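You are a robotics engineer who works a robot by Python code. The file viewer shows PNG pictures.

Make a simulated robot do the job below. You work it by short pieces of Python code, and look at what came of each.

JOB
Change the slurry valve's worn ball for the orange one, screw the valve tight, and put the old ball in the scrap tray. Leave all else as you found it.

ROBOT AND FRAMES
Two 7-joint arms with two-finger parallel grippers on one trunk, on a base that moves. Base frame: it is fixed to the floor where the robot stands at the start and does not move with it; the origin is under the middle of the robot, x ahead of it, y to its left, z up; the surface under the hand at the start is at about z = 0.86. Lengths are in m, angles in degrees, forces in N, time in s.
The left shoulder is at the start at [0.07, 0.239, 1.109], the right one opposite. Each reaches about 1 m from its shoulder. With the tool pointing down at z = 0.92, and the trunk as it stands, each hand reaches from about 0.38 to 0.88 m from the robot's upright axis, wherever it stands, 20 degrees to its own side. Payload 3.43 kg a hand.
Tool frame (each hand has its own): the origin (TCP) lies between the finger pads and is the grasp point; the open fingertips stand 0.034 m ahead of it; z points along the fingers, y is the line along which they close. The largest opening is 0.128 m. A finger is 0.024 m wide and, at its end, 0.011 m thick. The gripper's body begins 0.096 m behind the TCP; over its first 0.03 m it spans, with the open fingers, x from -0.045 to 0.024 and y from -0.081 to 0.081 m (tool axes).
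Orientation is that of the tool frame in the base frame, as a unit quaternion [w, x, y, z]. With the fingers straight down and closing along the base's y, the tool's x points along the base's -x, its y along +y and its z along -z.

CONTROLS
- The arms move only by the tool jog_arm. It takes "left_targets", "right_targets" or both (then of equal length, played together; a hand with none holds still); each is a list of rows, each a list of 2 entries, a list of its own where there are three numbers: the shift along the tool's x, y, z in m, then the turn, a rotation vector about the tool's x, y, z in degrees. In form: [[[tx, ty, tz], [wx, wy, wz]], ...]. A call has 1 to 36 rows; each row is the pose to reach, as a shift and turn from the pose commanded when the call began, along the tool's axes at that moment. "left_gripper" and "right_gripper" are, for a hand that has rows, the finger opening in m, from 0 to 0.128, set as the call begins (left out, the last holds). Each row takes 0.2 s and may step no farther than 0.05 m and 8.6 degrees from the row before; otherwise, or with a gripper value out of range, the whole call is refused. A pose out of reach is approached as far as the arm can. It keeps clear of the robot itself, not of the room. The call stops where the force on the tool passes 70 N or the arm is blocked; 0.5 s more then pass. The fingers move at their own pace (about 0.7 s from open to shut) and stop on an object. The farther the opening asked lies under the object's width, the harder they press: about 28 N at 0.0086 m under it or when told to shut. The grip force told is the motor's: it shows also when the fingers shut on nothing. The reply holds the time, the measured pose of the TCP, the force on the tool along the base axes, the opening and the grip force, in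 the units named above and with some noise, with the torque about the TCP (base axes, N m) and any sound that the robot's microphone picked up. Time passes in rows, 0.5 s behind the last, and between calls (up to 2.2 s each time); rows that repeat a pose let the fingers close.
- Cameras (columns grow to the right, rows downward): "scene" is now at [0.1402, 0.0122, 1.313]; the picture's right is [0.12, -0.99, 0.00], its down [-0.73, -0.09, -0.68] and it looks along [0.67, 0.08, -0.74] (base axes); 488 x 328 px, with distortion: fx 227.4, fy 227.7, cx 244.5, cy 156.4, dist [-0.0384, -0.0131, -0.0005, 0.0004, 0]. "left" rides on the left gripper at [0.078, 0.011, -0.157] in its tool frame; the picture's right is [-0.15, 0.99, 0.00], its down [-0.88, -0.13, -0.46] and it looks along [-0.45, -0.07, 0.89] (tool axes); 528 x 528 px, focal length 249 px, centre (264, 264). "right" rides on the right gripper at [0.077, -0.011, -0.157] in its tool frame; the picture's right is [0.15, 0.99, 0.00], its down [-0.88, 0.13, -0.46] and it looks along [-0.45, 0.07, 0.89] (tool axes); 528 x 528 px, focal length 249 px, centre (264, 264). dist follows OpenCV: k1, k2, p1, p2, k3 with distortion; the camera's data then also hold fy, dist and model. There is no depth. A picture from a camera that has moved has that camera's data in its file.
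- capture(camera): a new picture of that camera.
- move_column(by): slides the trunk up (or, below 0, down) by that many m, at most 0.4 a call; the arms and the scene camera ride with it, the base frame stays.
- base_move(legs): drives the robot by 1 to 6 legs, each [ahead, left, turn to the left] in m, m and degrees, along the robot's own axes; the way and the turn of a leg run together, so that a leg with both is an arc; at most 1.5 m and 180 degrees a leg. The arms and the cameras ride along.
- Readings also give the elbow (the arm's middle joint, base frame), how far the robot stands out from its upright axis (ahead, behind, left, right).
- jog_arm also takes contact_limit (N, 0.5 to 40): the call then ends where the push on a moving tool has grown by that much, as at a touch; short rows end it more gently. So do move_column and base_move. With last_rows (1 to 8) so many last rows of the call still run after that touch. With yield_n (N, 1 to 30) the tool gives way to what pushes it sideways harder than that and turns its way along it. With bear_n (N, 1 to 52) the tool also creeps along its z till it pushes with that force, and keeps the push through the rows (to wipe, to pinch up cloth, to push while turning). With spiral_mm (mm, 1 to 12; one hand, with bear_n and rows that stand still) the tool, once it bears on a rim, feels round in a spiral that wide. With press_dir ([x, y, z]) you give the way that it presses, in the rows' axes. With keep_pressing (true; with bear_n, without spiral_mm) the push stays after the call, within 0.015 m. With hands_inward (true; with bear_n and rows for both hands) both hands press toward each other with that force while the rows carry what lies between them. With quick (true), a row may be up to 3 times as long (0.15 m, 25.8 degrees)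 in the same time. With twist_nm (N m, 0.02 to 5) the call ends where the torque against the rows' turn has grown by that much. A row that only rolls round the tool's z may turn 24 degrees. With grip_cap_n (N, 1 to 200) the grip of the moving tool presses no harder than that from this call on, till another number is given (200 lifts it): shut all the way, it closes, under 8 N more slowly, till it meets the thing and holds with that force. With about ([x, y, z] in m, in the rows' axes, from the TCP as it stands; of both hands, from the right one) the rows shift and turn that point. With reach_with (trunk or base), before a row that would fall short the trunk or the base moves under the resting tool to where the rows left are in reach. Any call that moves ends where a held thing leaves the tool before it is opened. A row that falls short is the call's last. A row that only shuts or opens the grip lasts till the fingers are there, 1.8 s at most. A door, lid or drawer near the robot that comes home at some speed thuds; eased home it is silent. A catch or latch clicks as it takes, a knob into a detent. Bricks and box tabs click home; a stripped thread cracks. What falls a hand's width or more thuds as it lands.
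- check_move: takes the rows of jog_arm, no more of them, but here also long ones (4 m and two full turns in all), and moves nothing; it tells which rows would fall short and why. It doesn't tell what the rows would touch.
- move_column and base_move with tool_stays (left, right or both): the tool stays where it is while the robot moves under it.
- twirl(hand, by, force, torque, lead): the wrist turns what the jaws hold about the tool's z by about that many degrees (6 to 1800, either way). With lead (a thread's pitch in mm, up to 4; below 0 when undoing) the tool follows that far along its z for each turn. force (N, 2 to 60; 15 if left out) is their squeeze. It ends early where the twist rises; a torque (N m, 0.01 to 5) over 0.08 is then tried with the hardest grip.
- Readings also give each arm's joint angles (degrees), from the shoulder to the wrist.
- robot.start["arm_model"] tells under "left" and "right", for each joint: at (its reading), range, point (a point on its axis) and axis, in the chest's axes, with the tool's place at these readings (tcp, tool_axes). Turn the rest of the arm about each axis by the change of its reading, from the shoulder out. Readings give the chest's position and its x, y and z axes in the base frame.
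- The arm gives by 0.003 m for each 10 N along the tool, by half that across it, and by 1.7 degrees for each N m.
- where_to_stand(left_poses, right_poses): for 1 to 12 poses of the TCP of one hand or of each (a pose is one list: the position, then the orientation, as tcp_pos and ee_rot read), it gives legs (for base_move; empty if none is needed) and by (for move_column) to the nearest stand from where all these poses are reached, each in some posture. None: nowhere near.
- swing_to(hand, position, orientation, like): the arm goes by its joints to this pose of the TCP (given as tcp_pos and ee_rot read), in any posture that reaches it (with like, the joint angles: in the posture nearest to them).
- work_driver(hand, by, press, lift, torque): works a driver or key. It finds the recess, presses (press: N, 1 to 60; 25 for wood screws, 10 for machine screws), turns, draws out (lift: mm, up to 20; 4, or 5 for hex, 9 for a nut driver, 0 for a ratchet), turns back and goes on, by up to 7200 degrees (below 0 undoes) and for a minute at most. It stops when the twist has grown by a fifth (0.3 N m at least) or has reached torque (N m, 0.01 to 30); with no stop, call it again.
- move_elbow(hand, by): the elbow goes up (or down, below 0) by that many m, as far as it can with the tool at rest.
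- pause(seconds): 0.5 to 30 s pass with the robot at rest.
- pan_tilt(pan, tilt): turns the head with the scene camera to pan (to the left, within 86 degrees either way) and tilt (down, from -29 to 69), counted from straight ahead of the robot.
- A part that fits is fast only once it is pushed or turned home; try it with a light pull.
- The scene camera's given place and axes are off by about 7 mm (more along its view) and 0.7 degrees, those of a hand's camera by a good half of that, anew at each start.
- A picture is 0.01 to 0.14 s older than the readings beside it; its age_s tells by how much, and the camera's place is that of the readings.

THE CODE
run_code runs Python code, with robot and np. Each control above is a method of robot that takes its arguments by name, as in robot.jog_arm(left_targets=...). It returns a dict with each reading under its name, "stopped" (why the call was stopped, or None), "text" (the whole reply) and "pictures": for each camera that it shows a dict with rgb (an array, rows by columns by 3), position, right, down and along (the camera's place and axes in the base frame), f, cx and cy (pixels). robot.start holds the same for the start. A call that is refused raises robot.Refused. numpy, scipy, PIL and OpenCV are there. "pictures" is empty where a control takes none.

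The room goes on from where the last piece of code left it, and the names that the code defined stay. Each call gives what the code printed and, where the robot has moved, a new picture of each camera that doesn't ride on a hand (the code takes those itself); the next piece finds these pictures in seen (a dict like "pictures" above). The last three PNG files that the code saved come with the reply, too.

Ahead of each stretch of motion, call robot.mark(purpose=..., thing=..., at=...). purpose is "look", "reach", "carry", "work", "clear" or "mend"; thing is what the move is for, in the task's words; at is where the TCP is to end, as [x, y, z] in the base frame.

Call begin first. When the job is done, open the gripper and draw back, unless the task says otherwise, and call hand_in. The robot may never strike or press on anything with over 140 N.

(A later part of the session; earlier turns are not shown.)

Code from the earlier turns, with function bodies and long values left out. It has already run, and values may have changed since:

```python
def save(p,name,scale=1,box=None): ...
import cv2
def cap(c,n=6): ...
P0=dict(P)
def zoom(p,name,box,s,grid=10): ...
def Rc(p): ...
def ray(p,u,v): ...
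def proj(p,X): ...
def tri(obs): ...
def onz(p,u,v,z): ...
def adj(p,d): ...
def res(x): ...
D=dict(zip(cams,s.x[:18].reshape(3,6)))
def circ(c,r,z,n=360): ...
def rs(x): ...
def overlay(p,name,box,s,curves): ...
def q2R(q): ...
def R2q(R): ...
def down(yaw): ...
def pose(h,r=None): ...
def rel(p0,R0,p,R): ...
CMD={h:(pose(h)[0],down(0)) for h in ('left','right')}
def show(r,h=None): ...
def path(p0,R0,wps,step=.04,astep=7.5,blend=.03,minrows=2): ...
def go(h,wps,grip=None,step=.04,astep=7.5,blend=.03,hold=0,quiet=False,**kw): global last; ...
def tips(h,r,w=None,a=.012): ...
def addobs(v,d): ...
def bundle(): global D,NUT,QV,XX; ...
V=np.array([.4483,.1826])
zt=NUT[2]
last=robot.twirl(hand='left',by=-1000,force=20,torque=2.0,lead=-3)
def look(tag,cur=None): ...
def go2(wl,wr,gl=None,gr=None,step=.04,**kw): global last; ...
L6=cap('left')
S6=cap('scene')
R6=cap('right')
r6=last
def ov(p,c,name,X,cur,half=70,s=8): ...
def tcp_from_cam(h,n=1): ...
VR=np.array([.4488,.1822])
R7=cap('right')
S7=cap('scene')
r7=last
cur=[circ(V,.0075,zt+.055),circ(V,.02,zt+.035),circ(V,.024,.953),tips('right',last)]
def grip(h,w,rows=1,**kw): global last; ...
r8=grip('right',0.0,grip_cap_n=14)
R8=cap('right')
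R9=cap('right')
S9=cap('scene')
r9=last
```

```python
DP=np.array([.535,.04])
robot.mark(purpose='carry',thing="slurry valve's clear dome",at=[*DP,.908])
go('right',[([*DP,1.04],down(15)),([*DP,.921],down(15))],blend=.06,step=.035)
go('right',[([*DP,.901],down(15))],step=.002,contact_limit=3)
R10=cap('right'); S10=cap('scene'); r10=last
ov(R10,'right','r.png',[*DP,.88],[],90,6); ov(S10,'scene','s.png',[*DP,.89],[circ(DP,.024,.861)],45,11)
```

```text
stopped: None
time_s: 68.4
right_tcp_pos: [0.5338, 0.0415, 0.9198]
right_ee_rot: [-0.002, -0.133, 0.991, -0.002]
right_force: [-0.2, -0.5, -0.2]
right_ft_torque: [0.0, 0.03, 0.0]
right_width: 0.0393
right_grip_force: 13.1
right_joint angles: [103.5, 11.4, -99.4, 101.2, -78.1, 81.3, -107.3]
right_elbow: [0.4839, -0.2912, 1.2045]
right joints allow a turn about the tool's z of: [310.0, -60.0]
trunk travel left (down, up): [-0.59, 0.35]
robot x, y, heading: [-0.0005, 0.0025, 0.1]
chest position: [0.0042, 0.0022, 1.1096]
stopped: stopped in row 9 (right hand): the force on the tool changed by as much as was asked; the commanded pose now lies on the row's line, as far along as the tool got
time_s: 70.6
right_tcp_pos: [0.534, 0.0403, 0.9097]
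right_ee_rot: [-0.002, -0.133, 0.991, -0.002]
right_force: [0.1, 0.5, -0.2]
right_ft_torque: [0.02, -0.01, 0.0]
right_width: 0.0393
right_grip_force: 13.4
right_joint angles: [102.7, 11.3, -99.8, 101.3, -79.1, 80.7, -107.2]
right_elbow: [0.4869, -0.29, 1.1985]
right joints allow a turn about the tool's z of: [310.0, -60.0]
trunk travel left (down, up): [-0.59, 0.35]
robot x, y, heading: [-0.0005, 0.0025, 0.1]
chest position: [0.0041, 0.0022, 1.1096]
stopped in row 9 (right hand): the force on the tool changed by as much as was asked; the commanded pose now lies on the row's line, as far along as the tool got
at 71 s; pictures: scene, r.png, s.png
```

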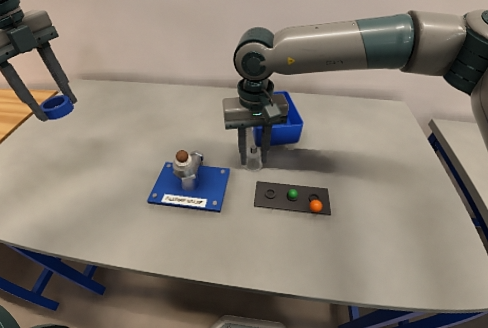

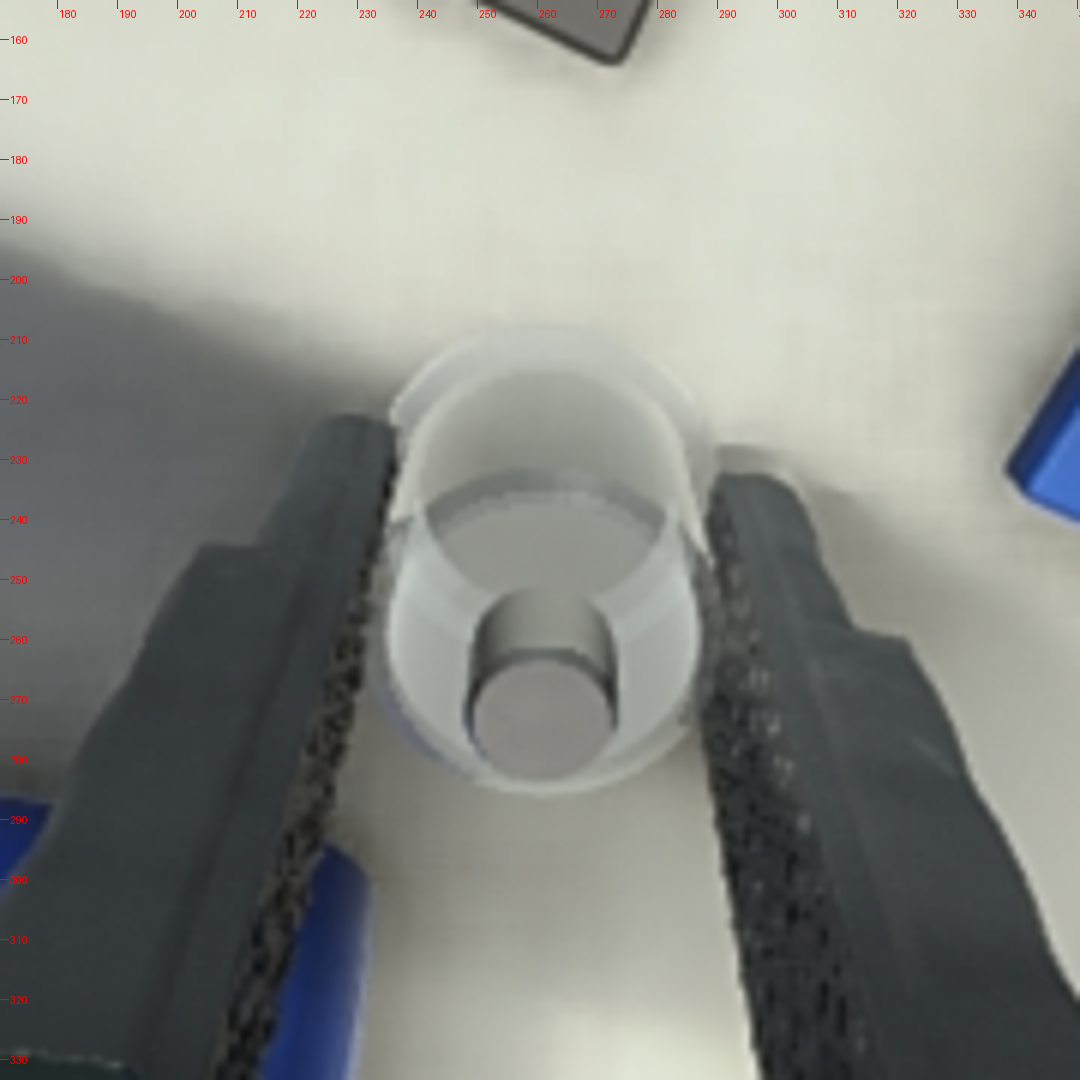

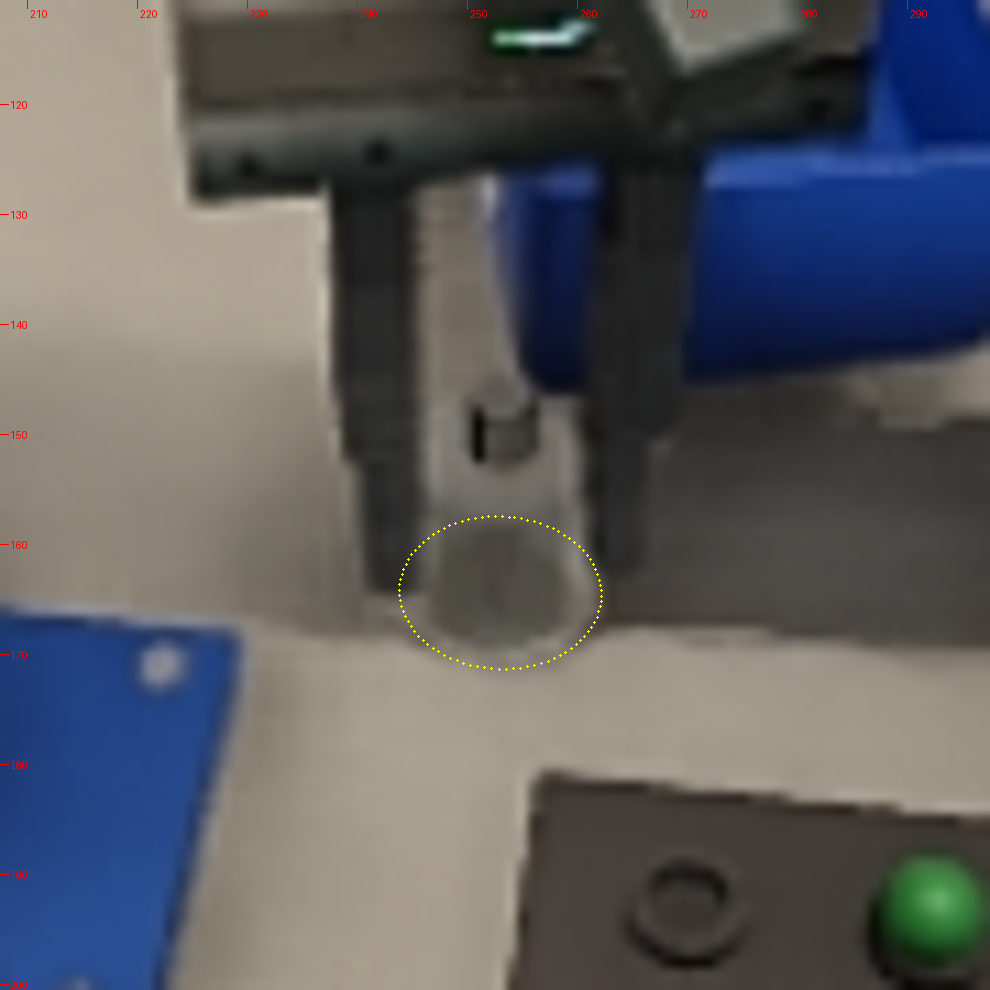

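```python
DOME_SET=pose('right')
robot.mark(purpose='clear',thing="slurry valve's clear dome",at=DOME_SET[0].tolist())
grip('right',.058); R11=cap('right',4); r11=last
CMD['right']=pose('right')
robot.mark(purpose='reach',thing="worn ball",at=[*VR,.995])
go('right',[([*DOME_SET[0][:2],1.045],down(15)),([*VR,1.04],down(15))],blend=.06,step=.035)
R12=cap('right'); S12=cap('scene'); r12=last
def sph(p,X,r):
    d=np.array(X)-p['position']; d/=np.linalg.norm(d); a=np.cross(d,[0,1,0]); a/=np.linalg.norm(a); b=np.cross(d,a); t=np.linspace(0,2*np.pi,200)
    return np.array(X)+r*(np.outer(np.cos(t),a)+np.outer(np.sin(t),b))
cur=[circ(VR,.0245,.950),circ(VR,.016,.958)]
ov(R12,'right','r.png',[*V,.965],cur+[sph(R12,[*VR,.967],.0128)],55,10); ov(S12,'scene','s.png',[*V,.96],cur+[sph(S12,[*VR,.967],.0128)],30,18)
```

```text
stopped: None
time_s: 71.2
right_tcp_pos: [0.5334, 0.04, 0.91]
right_ee_rot: [-0.003, -0.132, 0.991, -0.002]
right_force: [-0.6, -0.5, -0.5]
right_mean force: [0.01, 0.12, -0.2]
right_ft_torque: [-0.01, -0.01, -0.01]
right_width: 0.0584
right_grip_force: 0.0
right_joint angles: [102.7, 11.4, -99.8, 101.4, -79.0, 80.8, -107.1]
right_elbow: [0.4869, -0.29, 1.1985]
right joints allow a turn about the tool's z of: [310.0, -60.0]
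trunk travel left (down, up): [-0.59, 0.35]
robot x, y, heading: [-0.0005, 0.0025, 0.1]
chest position: [0.0041, 0.0022, 1.1096]
stopped: None
time_s: 73.8
right_tcp_pos: [0.4503, 0.1838, 1.0391]
right_ee_rot: [0.001, -0.127, 0.992, 0.001]
right_force: [0.4, 0.2, 0.1]
right_ft_torque: [0.0, -0.02, 0.01]
right_width: 0.0584
right_grip_force: 0.1
right_joint angles: [114.4, -6.5, -90.1, 90.9, -66.1, 86.7, -97.9]
right_elbow: [0.4544, -0.1611, 1.2813]
right joints allow a turn about the tool's z of: [200.0, -80.0]
trunk travel left (down, up): [-0.59, 0.35]
robot x, y, heading: [-0.0005, 0.0025, 0.1]
chest position: [0.0045, 0.0025, 1.1083]
at 74 s; pictures: scene, r.png, s.png
```

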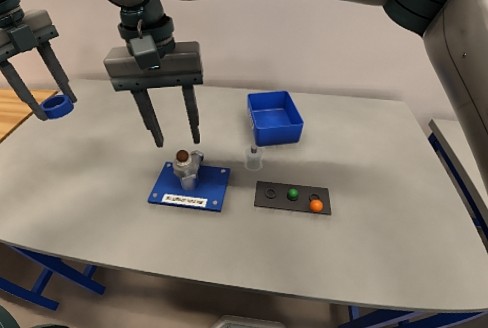

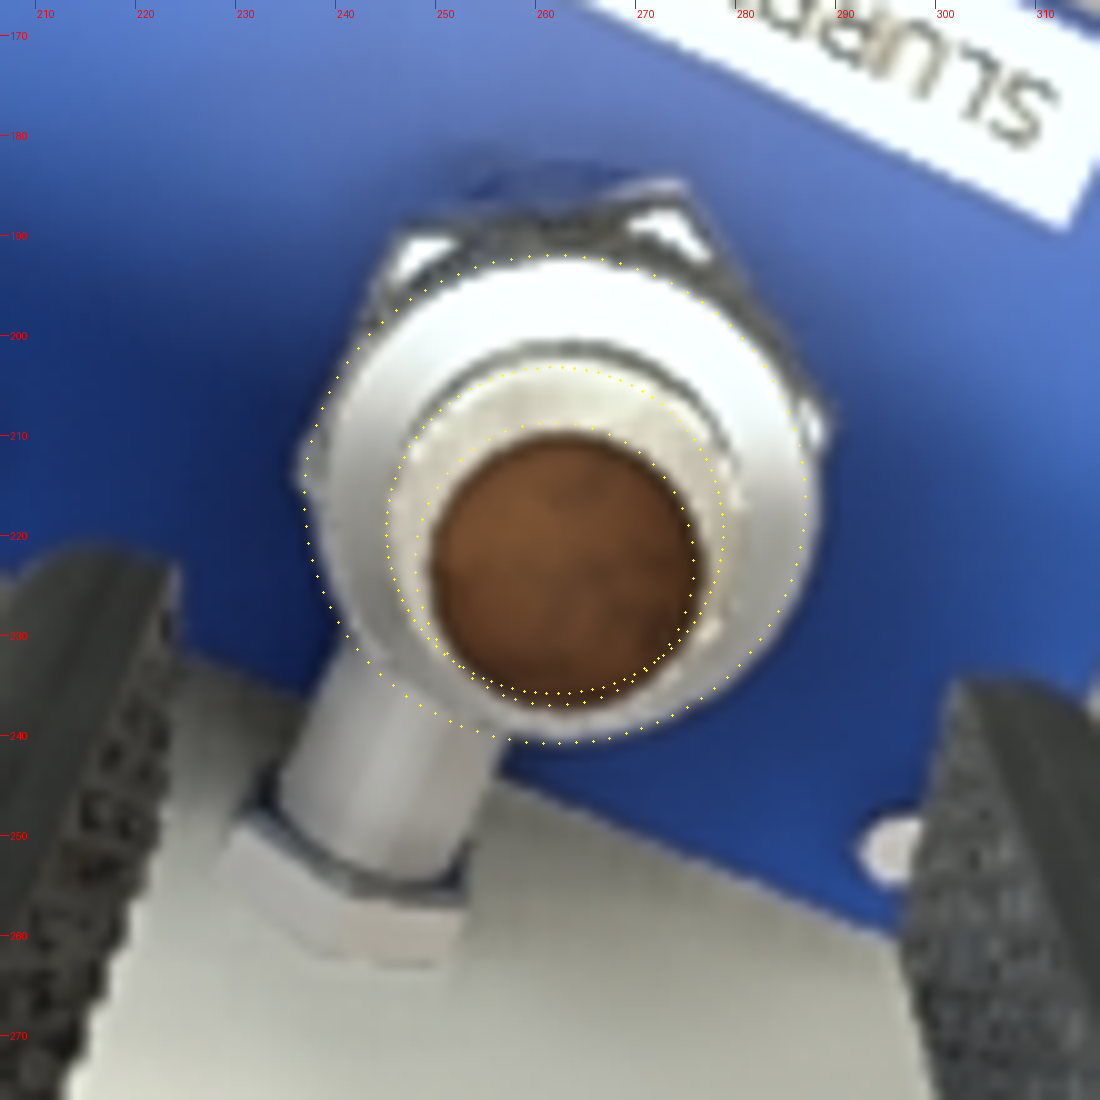

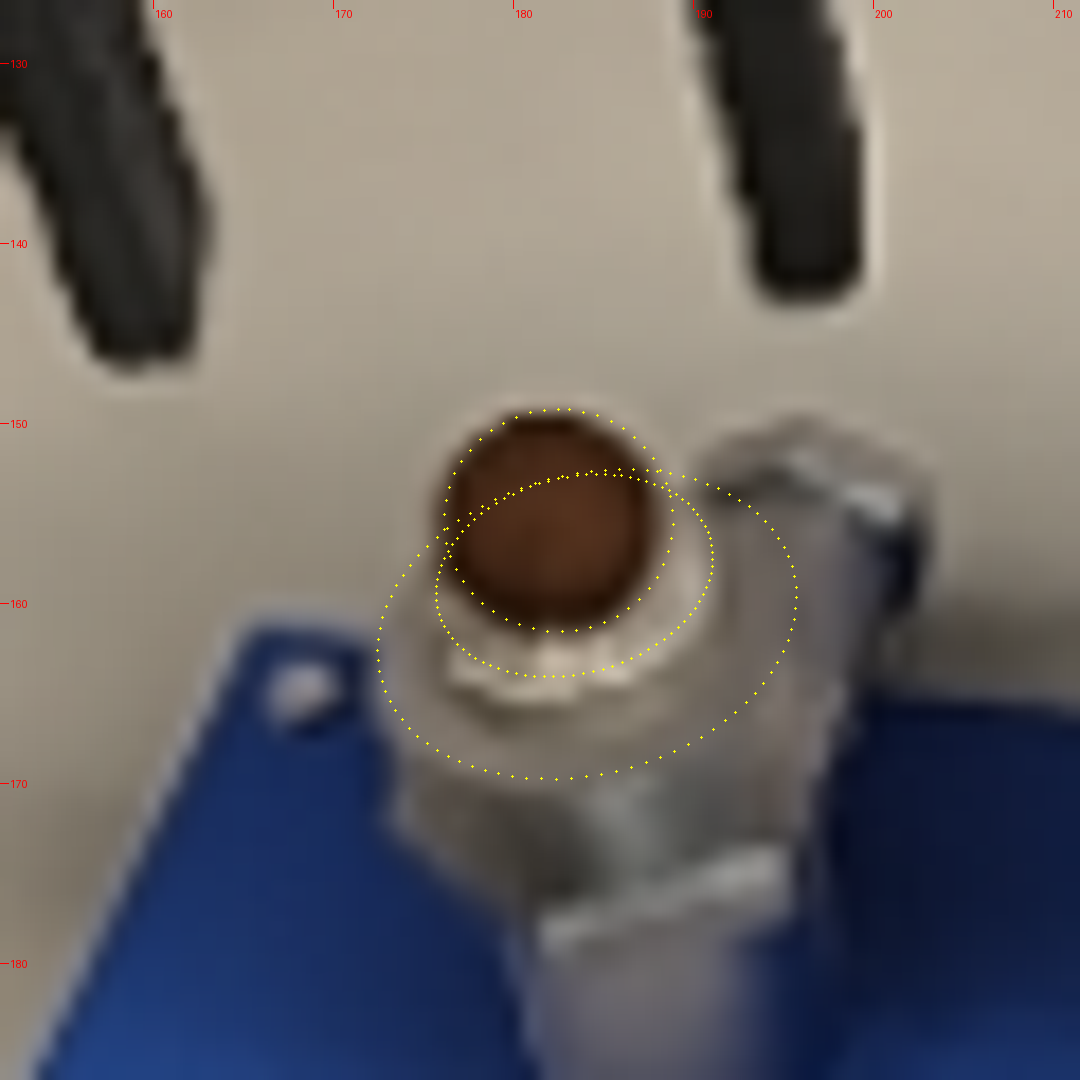

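```python
B=onz(adj(R12,D['right']),263.2,223.5,.967); print(B)
CMD['right']=(pose('right')[0],down(15))
tgt=np.array([*(B[:2]+VR)/2,.9942])
robot.mark(purpose='reach',thing="worn ball",at=tgt.tolist())
go('right',[(tgt,down(15))],grip=.042,step=.015)
R13=cap('right'); S13=cap('scene'); r13=last
cur=[tips('right',last)]
ov(R13,'right','r.png',[*V,.965],cur+[sph(R13,[*pose('right')[0][:2],.967],.0128)],55,10); ov(S13,'scene','s.png',[*V,.96],cur,30,18)
```

```text
[0.4488 0.1834 0.967 ]
stopped: None
time_s: 75.2
right_tcp_pos: [0.4492, 0.1813, 0.9961]
right_ee_rot: [0.001, -0.127, 0.992, 0.0]
right_force: [0.0, -1.2, 0.0]
right_ft_torque: [0.0, 0.0, -0.02]
right_width: 0.0432
right_grip_force: 0.0
right_joint angles: [111.1, -6.6, -92.8, 93.6, -69.6, 83.6, -96.1]
right_elbow: [0.4639, -0.1574, 1.2569]
right joints allow a turn about the tool's z of: [200.0, -80.0]
trunk travel left (down, up): [-0.59, 0.35]
robot x, y, heading: [-0.0005, 0.0025, 0.1]
chest position: [0.0046, 0.0023, 1.1083]
at 75 s; pictures: scene, r.png, s.png
```

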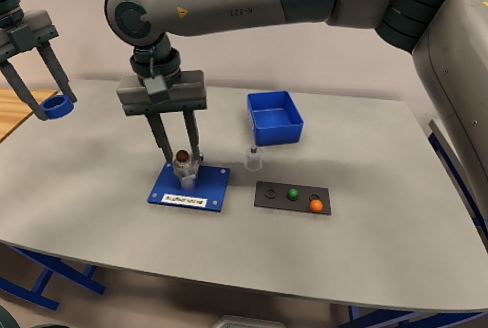

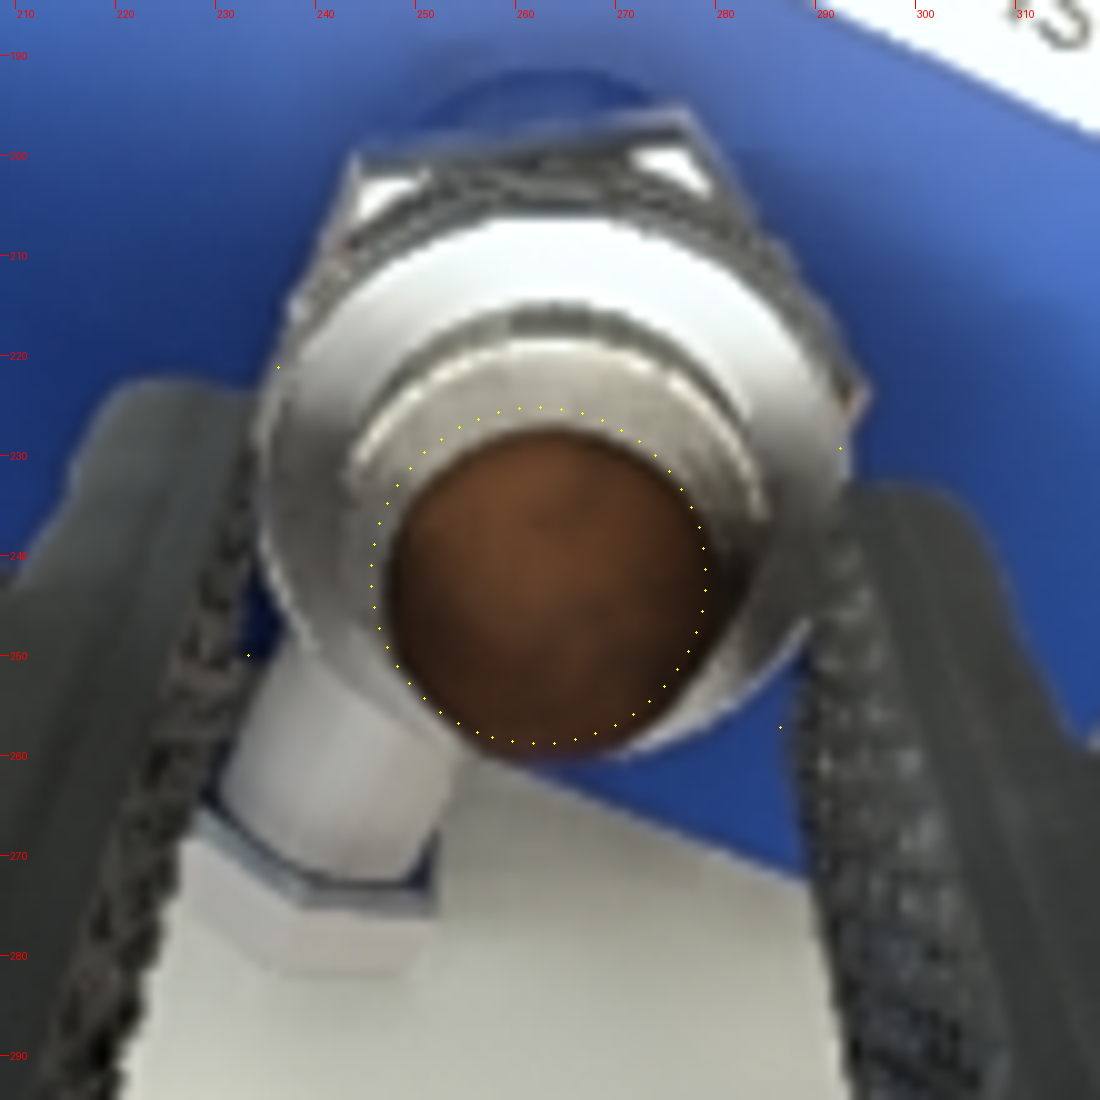

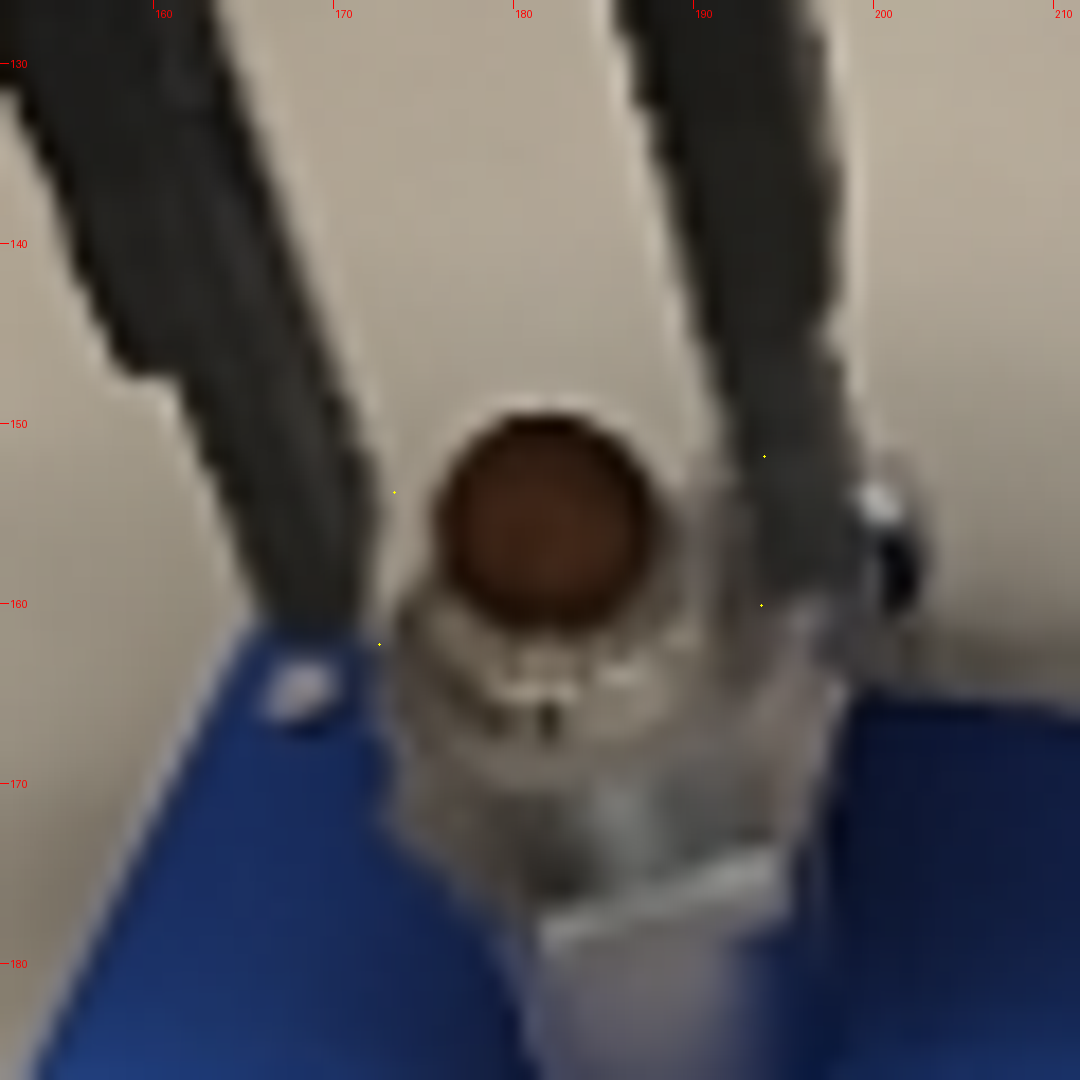

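```python
for i in range(3):
    p=robot.capture(camera='right')['pictures']['right']; print(p['position'],p['along'])
for p,r in [(P0['right'],robot.start),(R6,r6),(R7,r7),(R8,r8),(R9,r9),(R10,r10),(R12,r12),(R13,r13)]:
    t,R=pose('right',r); print(t,p['position'],R.inv().apply(p['position']-t))
```

```text
[0.379  0.1506 1.1532] [ 0.4199  0.1796 -0.8896]
[0.379  0.1506 1.1532] [ 0.4199  0.1796 -0.8896]
[0.379  0.1506 1.1532] [ 0.4199  0.1796 -0.8896]
[ 0.6017 -0.0328  1.2034] [ 0.5245 -0.044   1.3608] [ 0.0772 -0.0114 -0.1574]
[0.447  0.1818 1.0769] [0.3754 0.1506 1.2326] [ 0.0769 -0.0122 -0.1558]
[0.4485 0.1824 0.9984] [0.3768 0.1507 1.1549] [ 0.0778 -0.0119 -0.1563]
[0.4483 0.1828 0.9984] [0.3774 0.1523 1.1541] [ 0.0771 -0.0113 -0.1553]
[0.4493 0.1836 1.0588] [0.3774 0.1507 1.2158] [ 0.0787 -0.0133 -0.1566]
[0.534  0.0403 0.9097] [0.4635 0.0096 1.0671] [ 0.0768 -0.0116 -0.157 ]
[0.4503 0.1838 1.0391] [0.3792 0.152  1.1967] [ 0.0765 -0.0126 -0.1578]
[0.4492 0.1813 0.9961] [0.379  0.1506 1.1532] [ 0.0754 -0.0121 -0.1572]
at 75 s; pictures: none, as the robot has not moved
```

```python
CAMT={'right':np.array([.0771,-.012,-.1567])}
def est(h):
    t,R=pose(h); p=robot.capture(camera=h)['pictures'][h]; return (t+p['position']-R.apply(CAMT[h]))/2
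t=CMD['right'][0]+[0,.0008,-.002]
go('right',[(t,down(15))],grip=0.0,grip_cap_n=10,hold=4)
r14=last; R14=cap('right',4); BALLPOSE=est('right'); print(BALLPOSE)
if .02<last['right_width']<.029:
    robot.mark(purpose='carry',thing="worn ball",at=[*t[:2],1.03])
    go('right',[([*t[:2],1.03],down(15))],step=.015)
R15=cap('right'); S15=cap('scene'); r15=last
ov(R14,'right','r0.png',[*V,.965],[],55,10);ov(R15,'right','r.png',[*V,.975],[],55,10); ov(S15,'scene','s.png',[*V,.97],[],30,18)
```

```text
stopped: None
time_s: 77.0
right_tcp_pos: [0.4495, 0.184, 0.9929]
right_ee_rot: [0.0, -0.128, 0.992, 0.001]
right_force: [0.2, -0.2, 0.7]
right_mean force: [0.0, -0.2, 0.16]
right_ft_torque: [-0.05, 0.01, 0.01]
right_width: 0.025
right_grip_force: 8.6
right_joint angles: [110.9, -6.7, -92.8, 93.6, -69.8, 83.5, -96.0]
right_elbow: [0.4634, -0.1559, 1.256]
right joints allow a turn about the tool's z of: [200.0, -80.0]
trunk travel left (down, up): [-0.59, 0.35]
robot x, y, heading: [-0.0005, 0.0025, 0.1]
chest position: [0.0046, 0.0024, 1.1083]
[0.4495 0.1832 0.9933]
stopped: None
time_s: 78.3
right_tcp_pos: [0.4488, 0.1832, 1.0336]
right_ee_rot: [0.0, -0.128, 0.992, 0.001]
right_force: [-0.1, -0.2, -0.3]
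right_ft_torque: [0.0, -0.02, -0.02]
right_width: 0.025
right_grip_force: 7.6
right_joint angles: [113.9, -6.5, -90.6, 91.6, -66.6, 85.9, -97.5]
right_elbow: [0.4576, -0.1579, 1.2809]
right joints allow a turn about the tool's z of: [200.0, -80.0]
trunk travel left (down, up): [-0.59, 0.35]
robot x, y, heading: [-0.0005, 0.0025, 0.1]
chest position: [0.0046, 0.0024, 1.1087]
at 78 s; pictures: scene, r0.png, r.png, s.png
```

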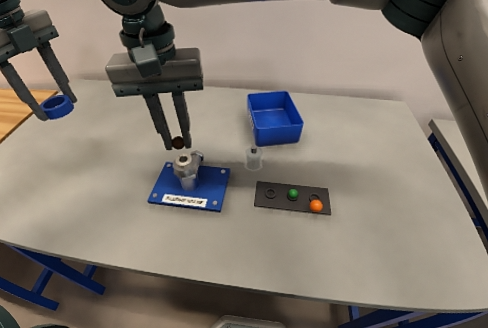

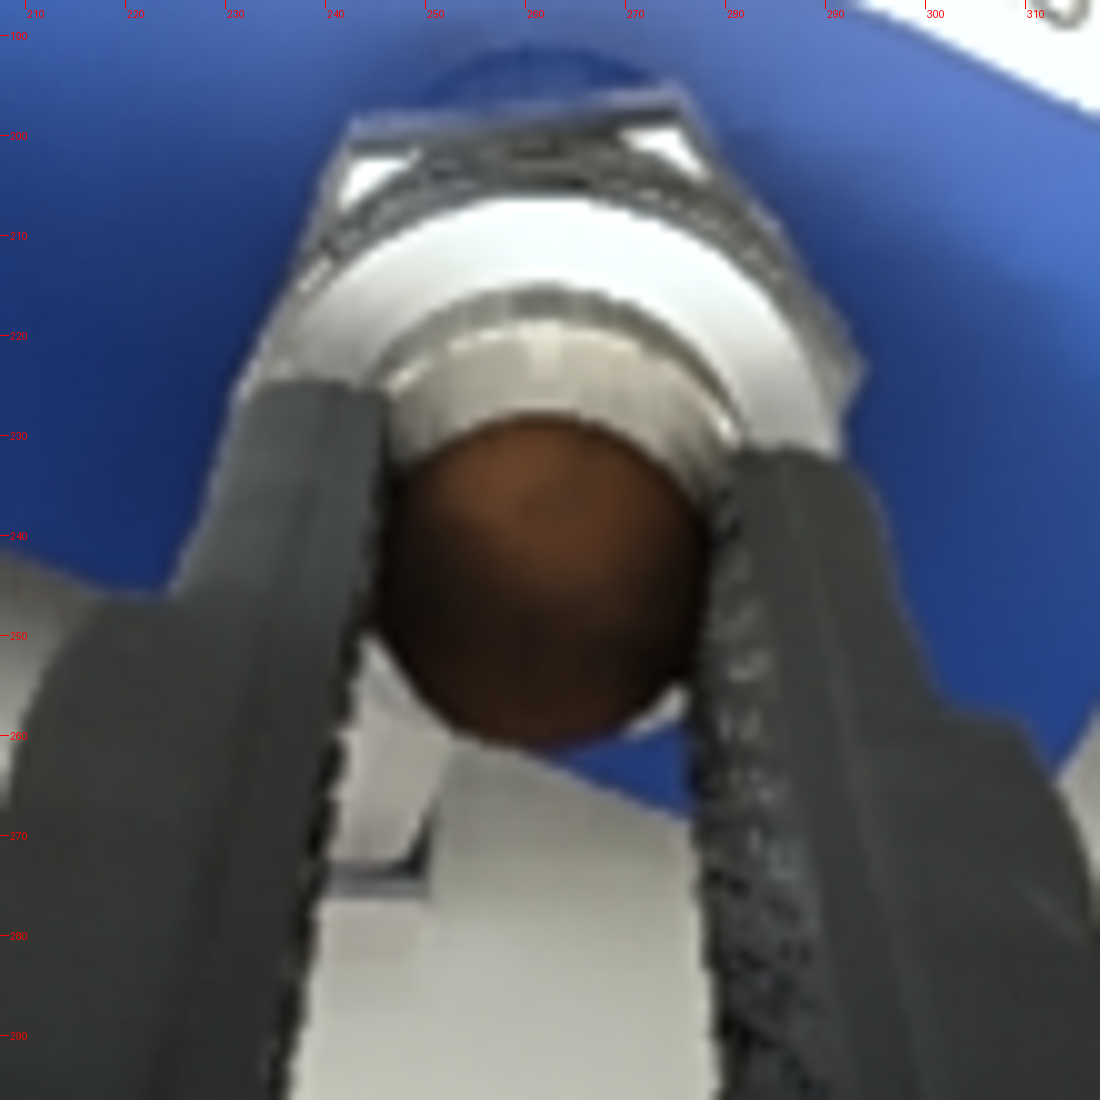

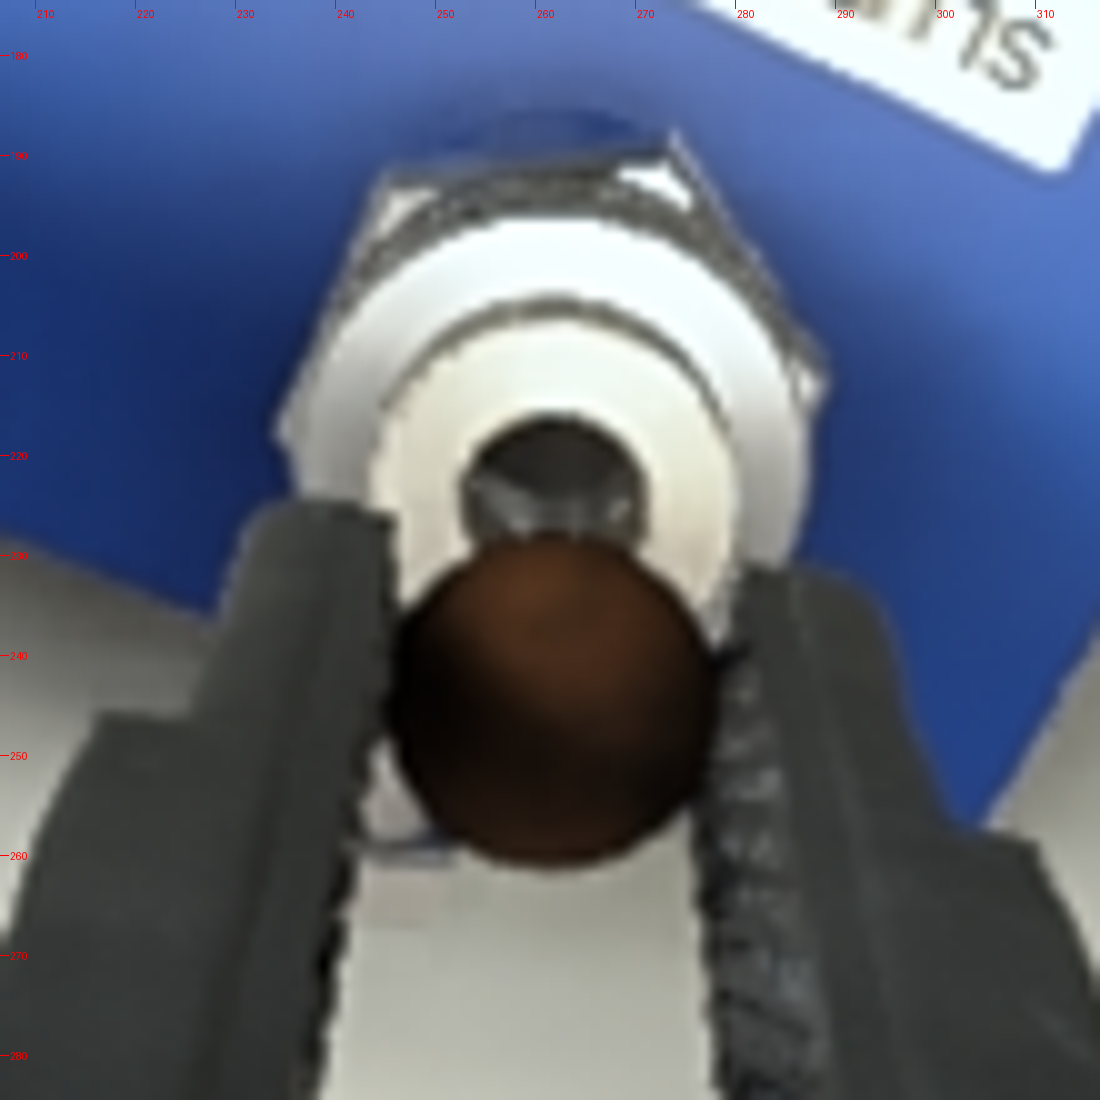

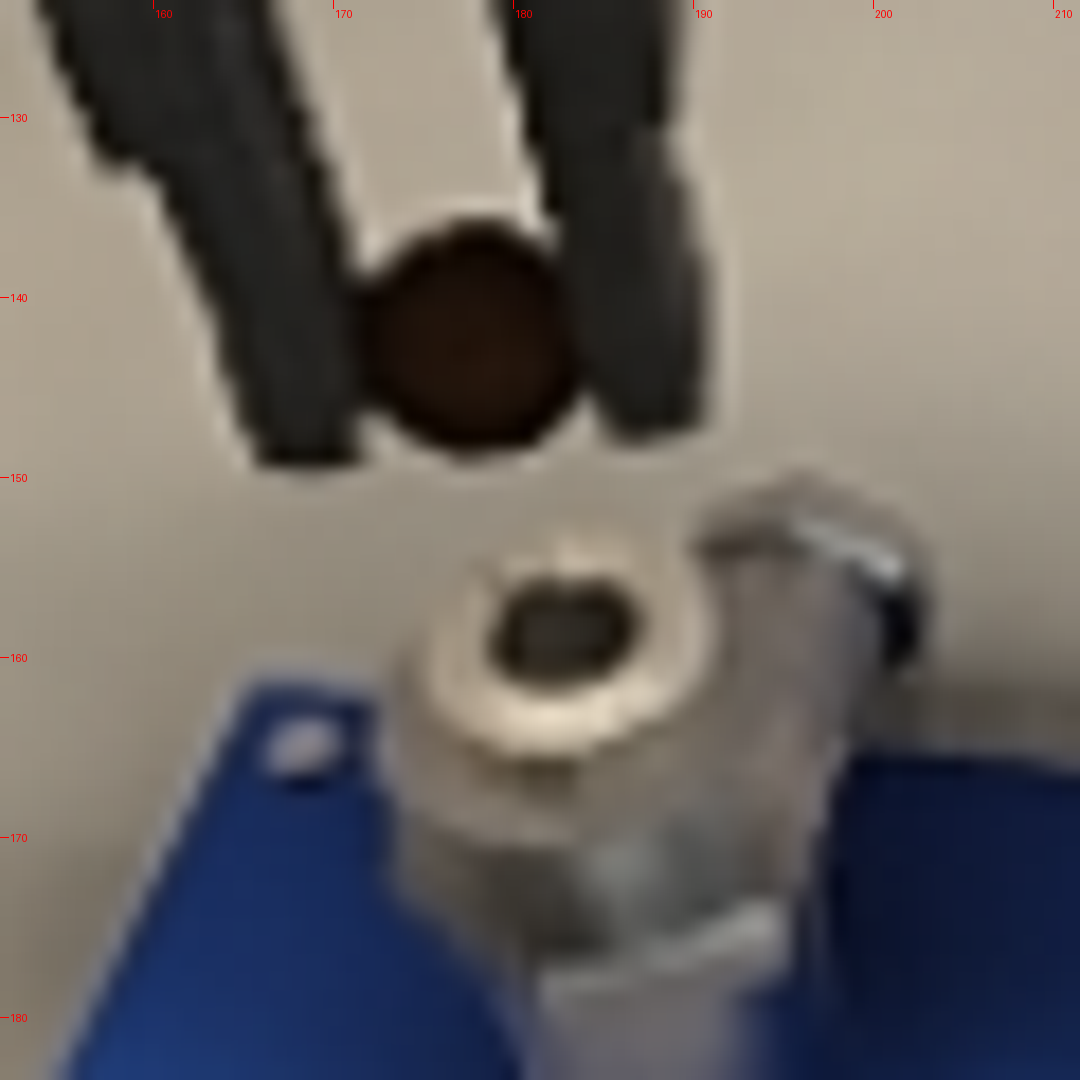

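```python
TP=np.array([.69,0.0])
CMD['right']=(est('right'),down(15))
robot.mark(purpose='carry',thing="worn ball",at=[*TP,.904])
go('right',[([*TP,1.03],down(15)),([*TP,.916],down(15))],blend=.06,step=.04)
go('right',[([*TP,.898],down(15))],step=.002,contact_limit=2)
R16=cap('right',4); save(R16,'r.png',4,(130,110,400,360))
```

```text
stopped: None
time_s: 81.5
right_tcp_pos: [0.6906, -0.0013, 0.9143]
right_ee_rot: [0.003, -0.128, 0.992, 0.0]
right_force: [-0.1, -0.5, -0.3]
right_ft_torque: [0.01, 0.02, 0.04]
right_width: 0.025
right_grip_force: 8.0
right_joint angles: [99.0, 10.0, -98.8, 72.2, -79.7, 85.4, -133.5]
right_elbow: [0.4937, -0.2821, 1.1715]
right joints allow a turn about the tool's z of: [320.0, -30.0]
trunk travel left (down, up): [-0.59, 0.35]
robot x, y, heading: [-0.0005, 0.0025, 0.1]
chest position: [0.004, 0.0014, 1.1103]
stopped: stopped in row 9 (right hand): the force on the tool changed by as much as was asked; the commanded pose now lies on the row's line, as far along as the tool got
time_s: 83.8
right_tcp_pos: [0.6899, -0.0007, 0.9039]
right_ee_rot: [0.003, -0.128, 0.992, 0.0]
right_force: [0.4, 0.0, 0.4]
right_ft_torque: [0.01, 0.04, 0.01]
right_width: 0.025
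right_grip_force: 8.1
right_joint angles: [98.1, 10.1, -99.2, 72.4, -80.4, 84.6, -133.4]
right_elbow: [0.4902, -0.284, 1.1644]
right joints allow a turn about the tool's z of: [320.0, -30.0]
trunk travel left (down, up): [-0.591, 0.349]
robot x, y, heading: [-0.0005, 0.0025, 0.1]
chest position: [0.0039, 0.0014, 1.1103]
stopped in row 9 (right hand): the force on the tool changed by as much as was asked; the commanded pose now lies on the row's line, as far along as the tool got
at 84 s; pictures: scene, r.png
```

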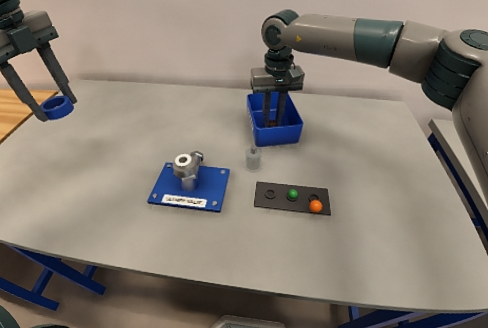

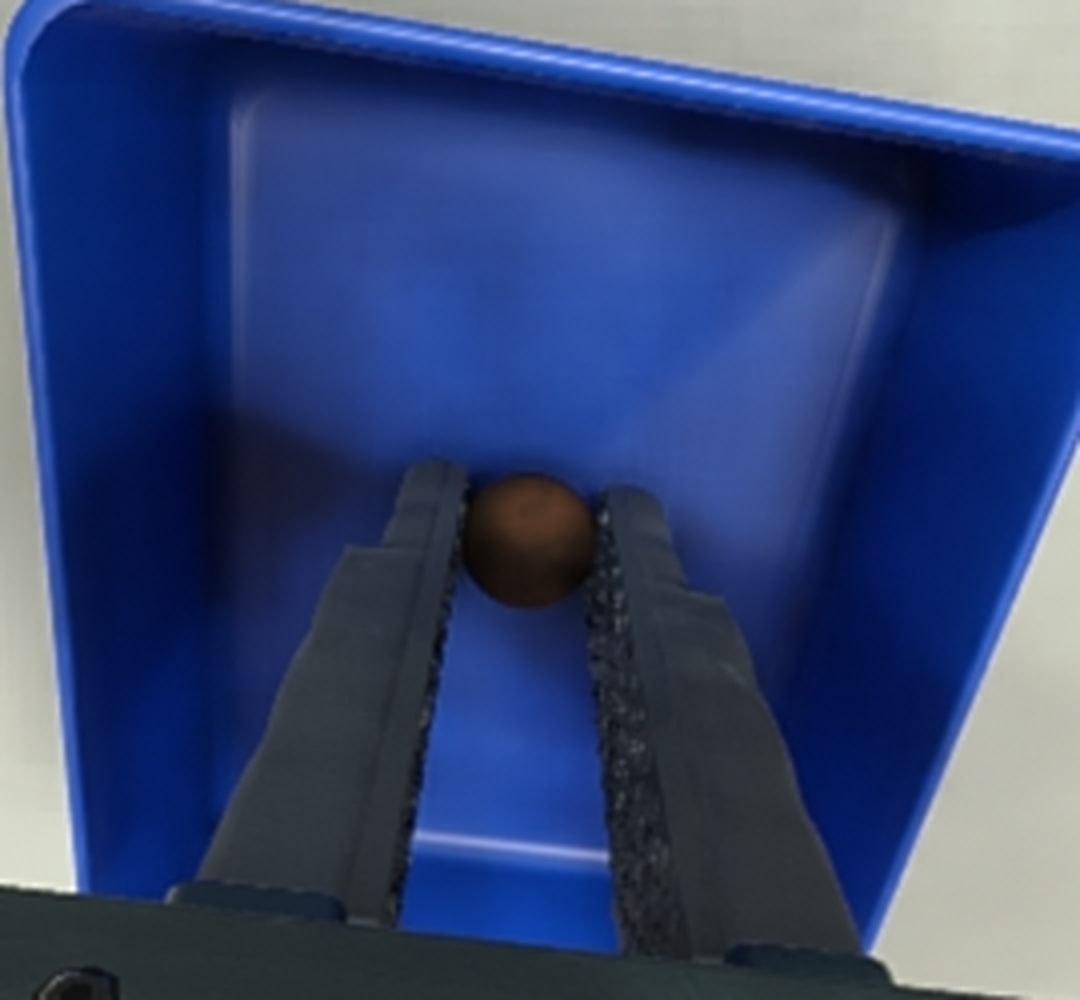

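```python
t=est('right')
robot.mark(purpose='clear',thing="worn ball",at=t.tolist())
grip('right',.044)
OB=XX['orange']
CMD['right']=((t+est('right'))/2,pose('right')[1])
robot.mark(purpose='reach',thing="orange ball",at=[*OB[:2],.905])
go('right',[([*TP,1.03],down(15)),([*OB[:2],1.01],down(3)),([*OB[:2],.95],down(0))],blend=.05,step=.04)
R17=cap('right'); S17=cap('scene'); r17=last
def ballfit(p,near=None):
    hsv=cv2.cvtColor(p['rgb'],cv2.COLOR_RGB2HSV).astype(int); rgb=p['rgb'].astype(float)
    m=((hsv[...,0]<22)&(hsv[...,1]>125)&(rgb[...,0]>40)).astype(np.uint8)
    cs,_=cv2.findContours(m,cv2.RETR_EXTERNAL,cv2.CHAIN_APPROX_NONE); c=max(cs,key=cv2.contourArea); return cv2.fitEllipse(c)
e=ballfit(R17); es=ballfit(S17); print(e,es)
print(onz(adj(R17,D['right']),*e[0],.878),tri([(adj(R17,D['right']),e[0]),(adj(S17,D['scene']),es[0])]),est('right'))
ov(R17,'right','r.png',OB,[sph(R17,OB,.0135)],80,7)
```

```text
stopped: None
time_s: 84.3
right_tcp_pos: [0.6892, 0.0007, 0.9026]
right_ee_rot: [0.003, -0.128, 0.992, 0.0]
right_force: [-0.4, 0.0, 0.8]
right_mean force: [-0.09, 0.16, 0.34]
right_ft_torque: [-0.02, 0.0, -0.01]
right_width: 0.0438
right_grip_force: 0.1
right_joint angles: [98.1, 9.9, -99.2, 72.1, -80.4, 84.7, -133.5]
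right_elbow: [0.4946, -0.2789, 1.1654]
right joints allow a turn about the tool's z of: [320.0, -30.0]
trunk travel left (down, up): [-0.591, 0.349]
robot x, y, heading: [-0.0005, 0.0025, 0.1]
chest position: [0.004, 0.0015, 1.1103]
stopped: None
time_s: 87.9
right_tcp_pos: [0.4202, -0.1057, 0.9484]
right_ee_rot: [0.001, -0.001, 1.0, 0.002]
right_force: [-0.2, 0.5, 0.6]
right_ft_torque: [-0.02, -0.01, 0.02]
right_width: 0.0438
right_grip_force: 0.1
right_joint angles: [108.3, 32.8, -97.0, 132.6, -76.8, 81.7, -82.2]
right_elbow: [0.4318, -0.4411, 1.2266]
right joints allow a turn about the tool's z of: [280.0, -90.0]
trunk travel left (down, up): [-0.591, 0.349]
robot x, y, heading: [-0.0005, 0.0025, 0.1]
chest position: [0.004, -0.0002, 1.1097]
((262.2919616699219, 225.7071075439453), (29.904747009277344, 30.070152282714844), 1.5917034149169922) ((11.605926513671875, 114.81138610839844), (32.343528747558594, 50.40081787109375), 1.559490442276001)
[ 0.4189 -0.1065  0.878 ] (array([ 0.1703, -0.0999,  1.3769]), [[-32.3, 56.2], [913.4, -271.6]]) [ 0.4201 -0.106   0.9484]
at 88 s; pictures: scene, r.png
```

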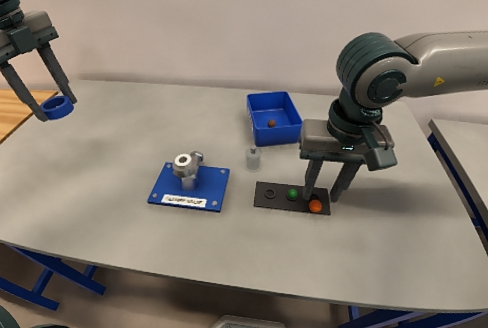

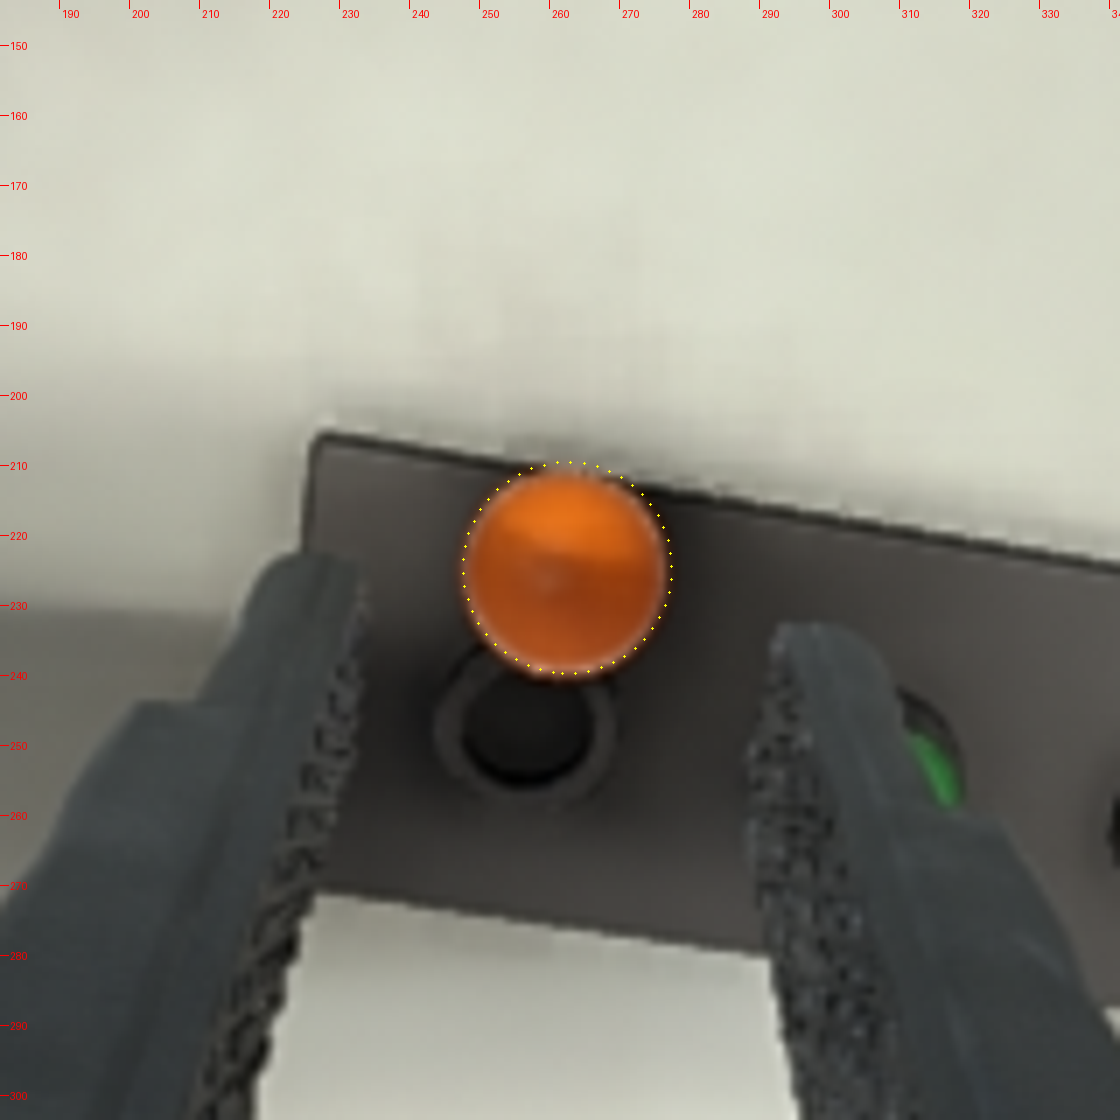

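```python
CMD['right']=(est('right'),down(0))
t=np.array([.4189,-.1065,.9048])
robot.mark(purpose='reach',thing="orange ball",at=t.tolist())
go('right',[(t,down(0))],step=.015)
R18=cap('right',3); e=ballfit(R18); print(e,est('right'))
if abs(e[0][0]-262)<4 and abs(e[0][1]-244.5)<4:
    grip('right',0.0,grip_cap_n=10)
R19=cap('right'); S19=cap('scene'); r19=last; print(ballfit(R19),est('right'))
ov(R19,'right','r.png',OB,[],55,10); ov(S19,'scene','s.png',OB,[],30,18)
```

```text
stopped: None
time_s: 89.3
right_tcp_pos: [0.4183, -0.1068, 0.9052]
right_ee_rot: [0.001, -0.001, 1.0, 0.002]
right_force: [0.3, -0.1, 0.2]
right_ft_torque: [0.04, -0.02, 0.03]
right_width: 0.0438
right_grip_force: 0.0
right_joint angles: [104.6, 32.4, -100.6, 134.0, -83.2, 79.4, -80.3]
right_elbow: [0.4393, -0.441, 1.1965]
right joints allow a turn about the tool's z of: [270.0, -90.0]
trunk travel left (down, up): [-0.591, 0.349]
robot x, y, heading: [-0.0005, 0.0025, 0.1]
chest position: [0.004, -0.0002, 1.1094]
((262.43316650390625, 245.2308349609375), (33.19924545288086, 35.71634292602539), 174.97064208984375) [ 0.4187 -0.1069  0.9059]
stopped: None
time_s: 91.4
right_tcp_pos: [0.4185, -0.1065, 0.9062]
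right_ee_rot: [-0.003, -0.001, 1.0, 0.004]
right_force: [-0.3, 0.6, 0.1]
right_mean force: [0.13, -0.07, 0.01]
right_ft_torque: [0.0, 0.02, -0.01]
right_width: 0.0247
right_grip_force: 8.2
right_joint angles: [104.5, 32.5, -100.4, 133.7, -82.8, 79.3, -80.7]
right_elbow: [0.4403, -0.4422, 1.2002]
right joints allow a turn about the tool's z of: [270.0, -90.0]
trunk travel left (down, up): [-0.591, 0.349]
robot x, y, heading: [-0.0005, 0.0025, 0.1]
chest position: [0.004, -0.0003, 1.1094]
((261.7914123535156, 244.8506622314453), (26.489402770996094, 36.97503662109375), 6.3348894119262695) [ 0.4183 -0.1065  0.9058]
at 91 s; pictures: scene, r.png, s.png
```

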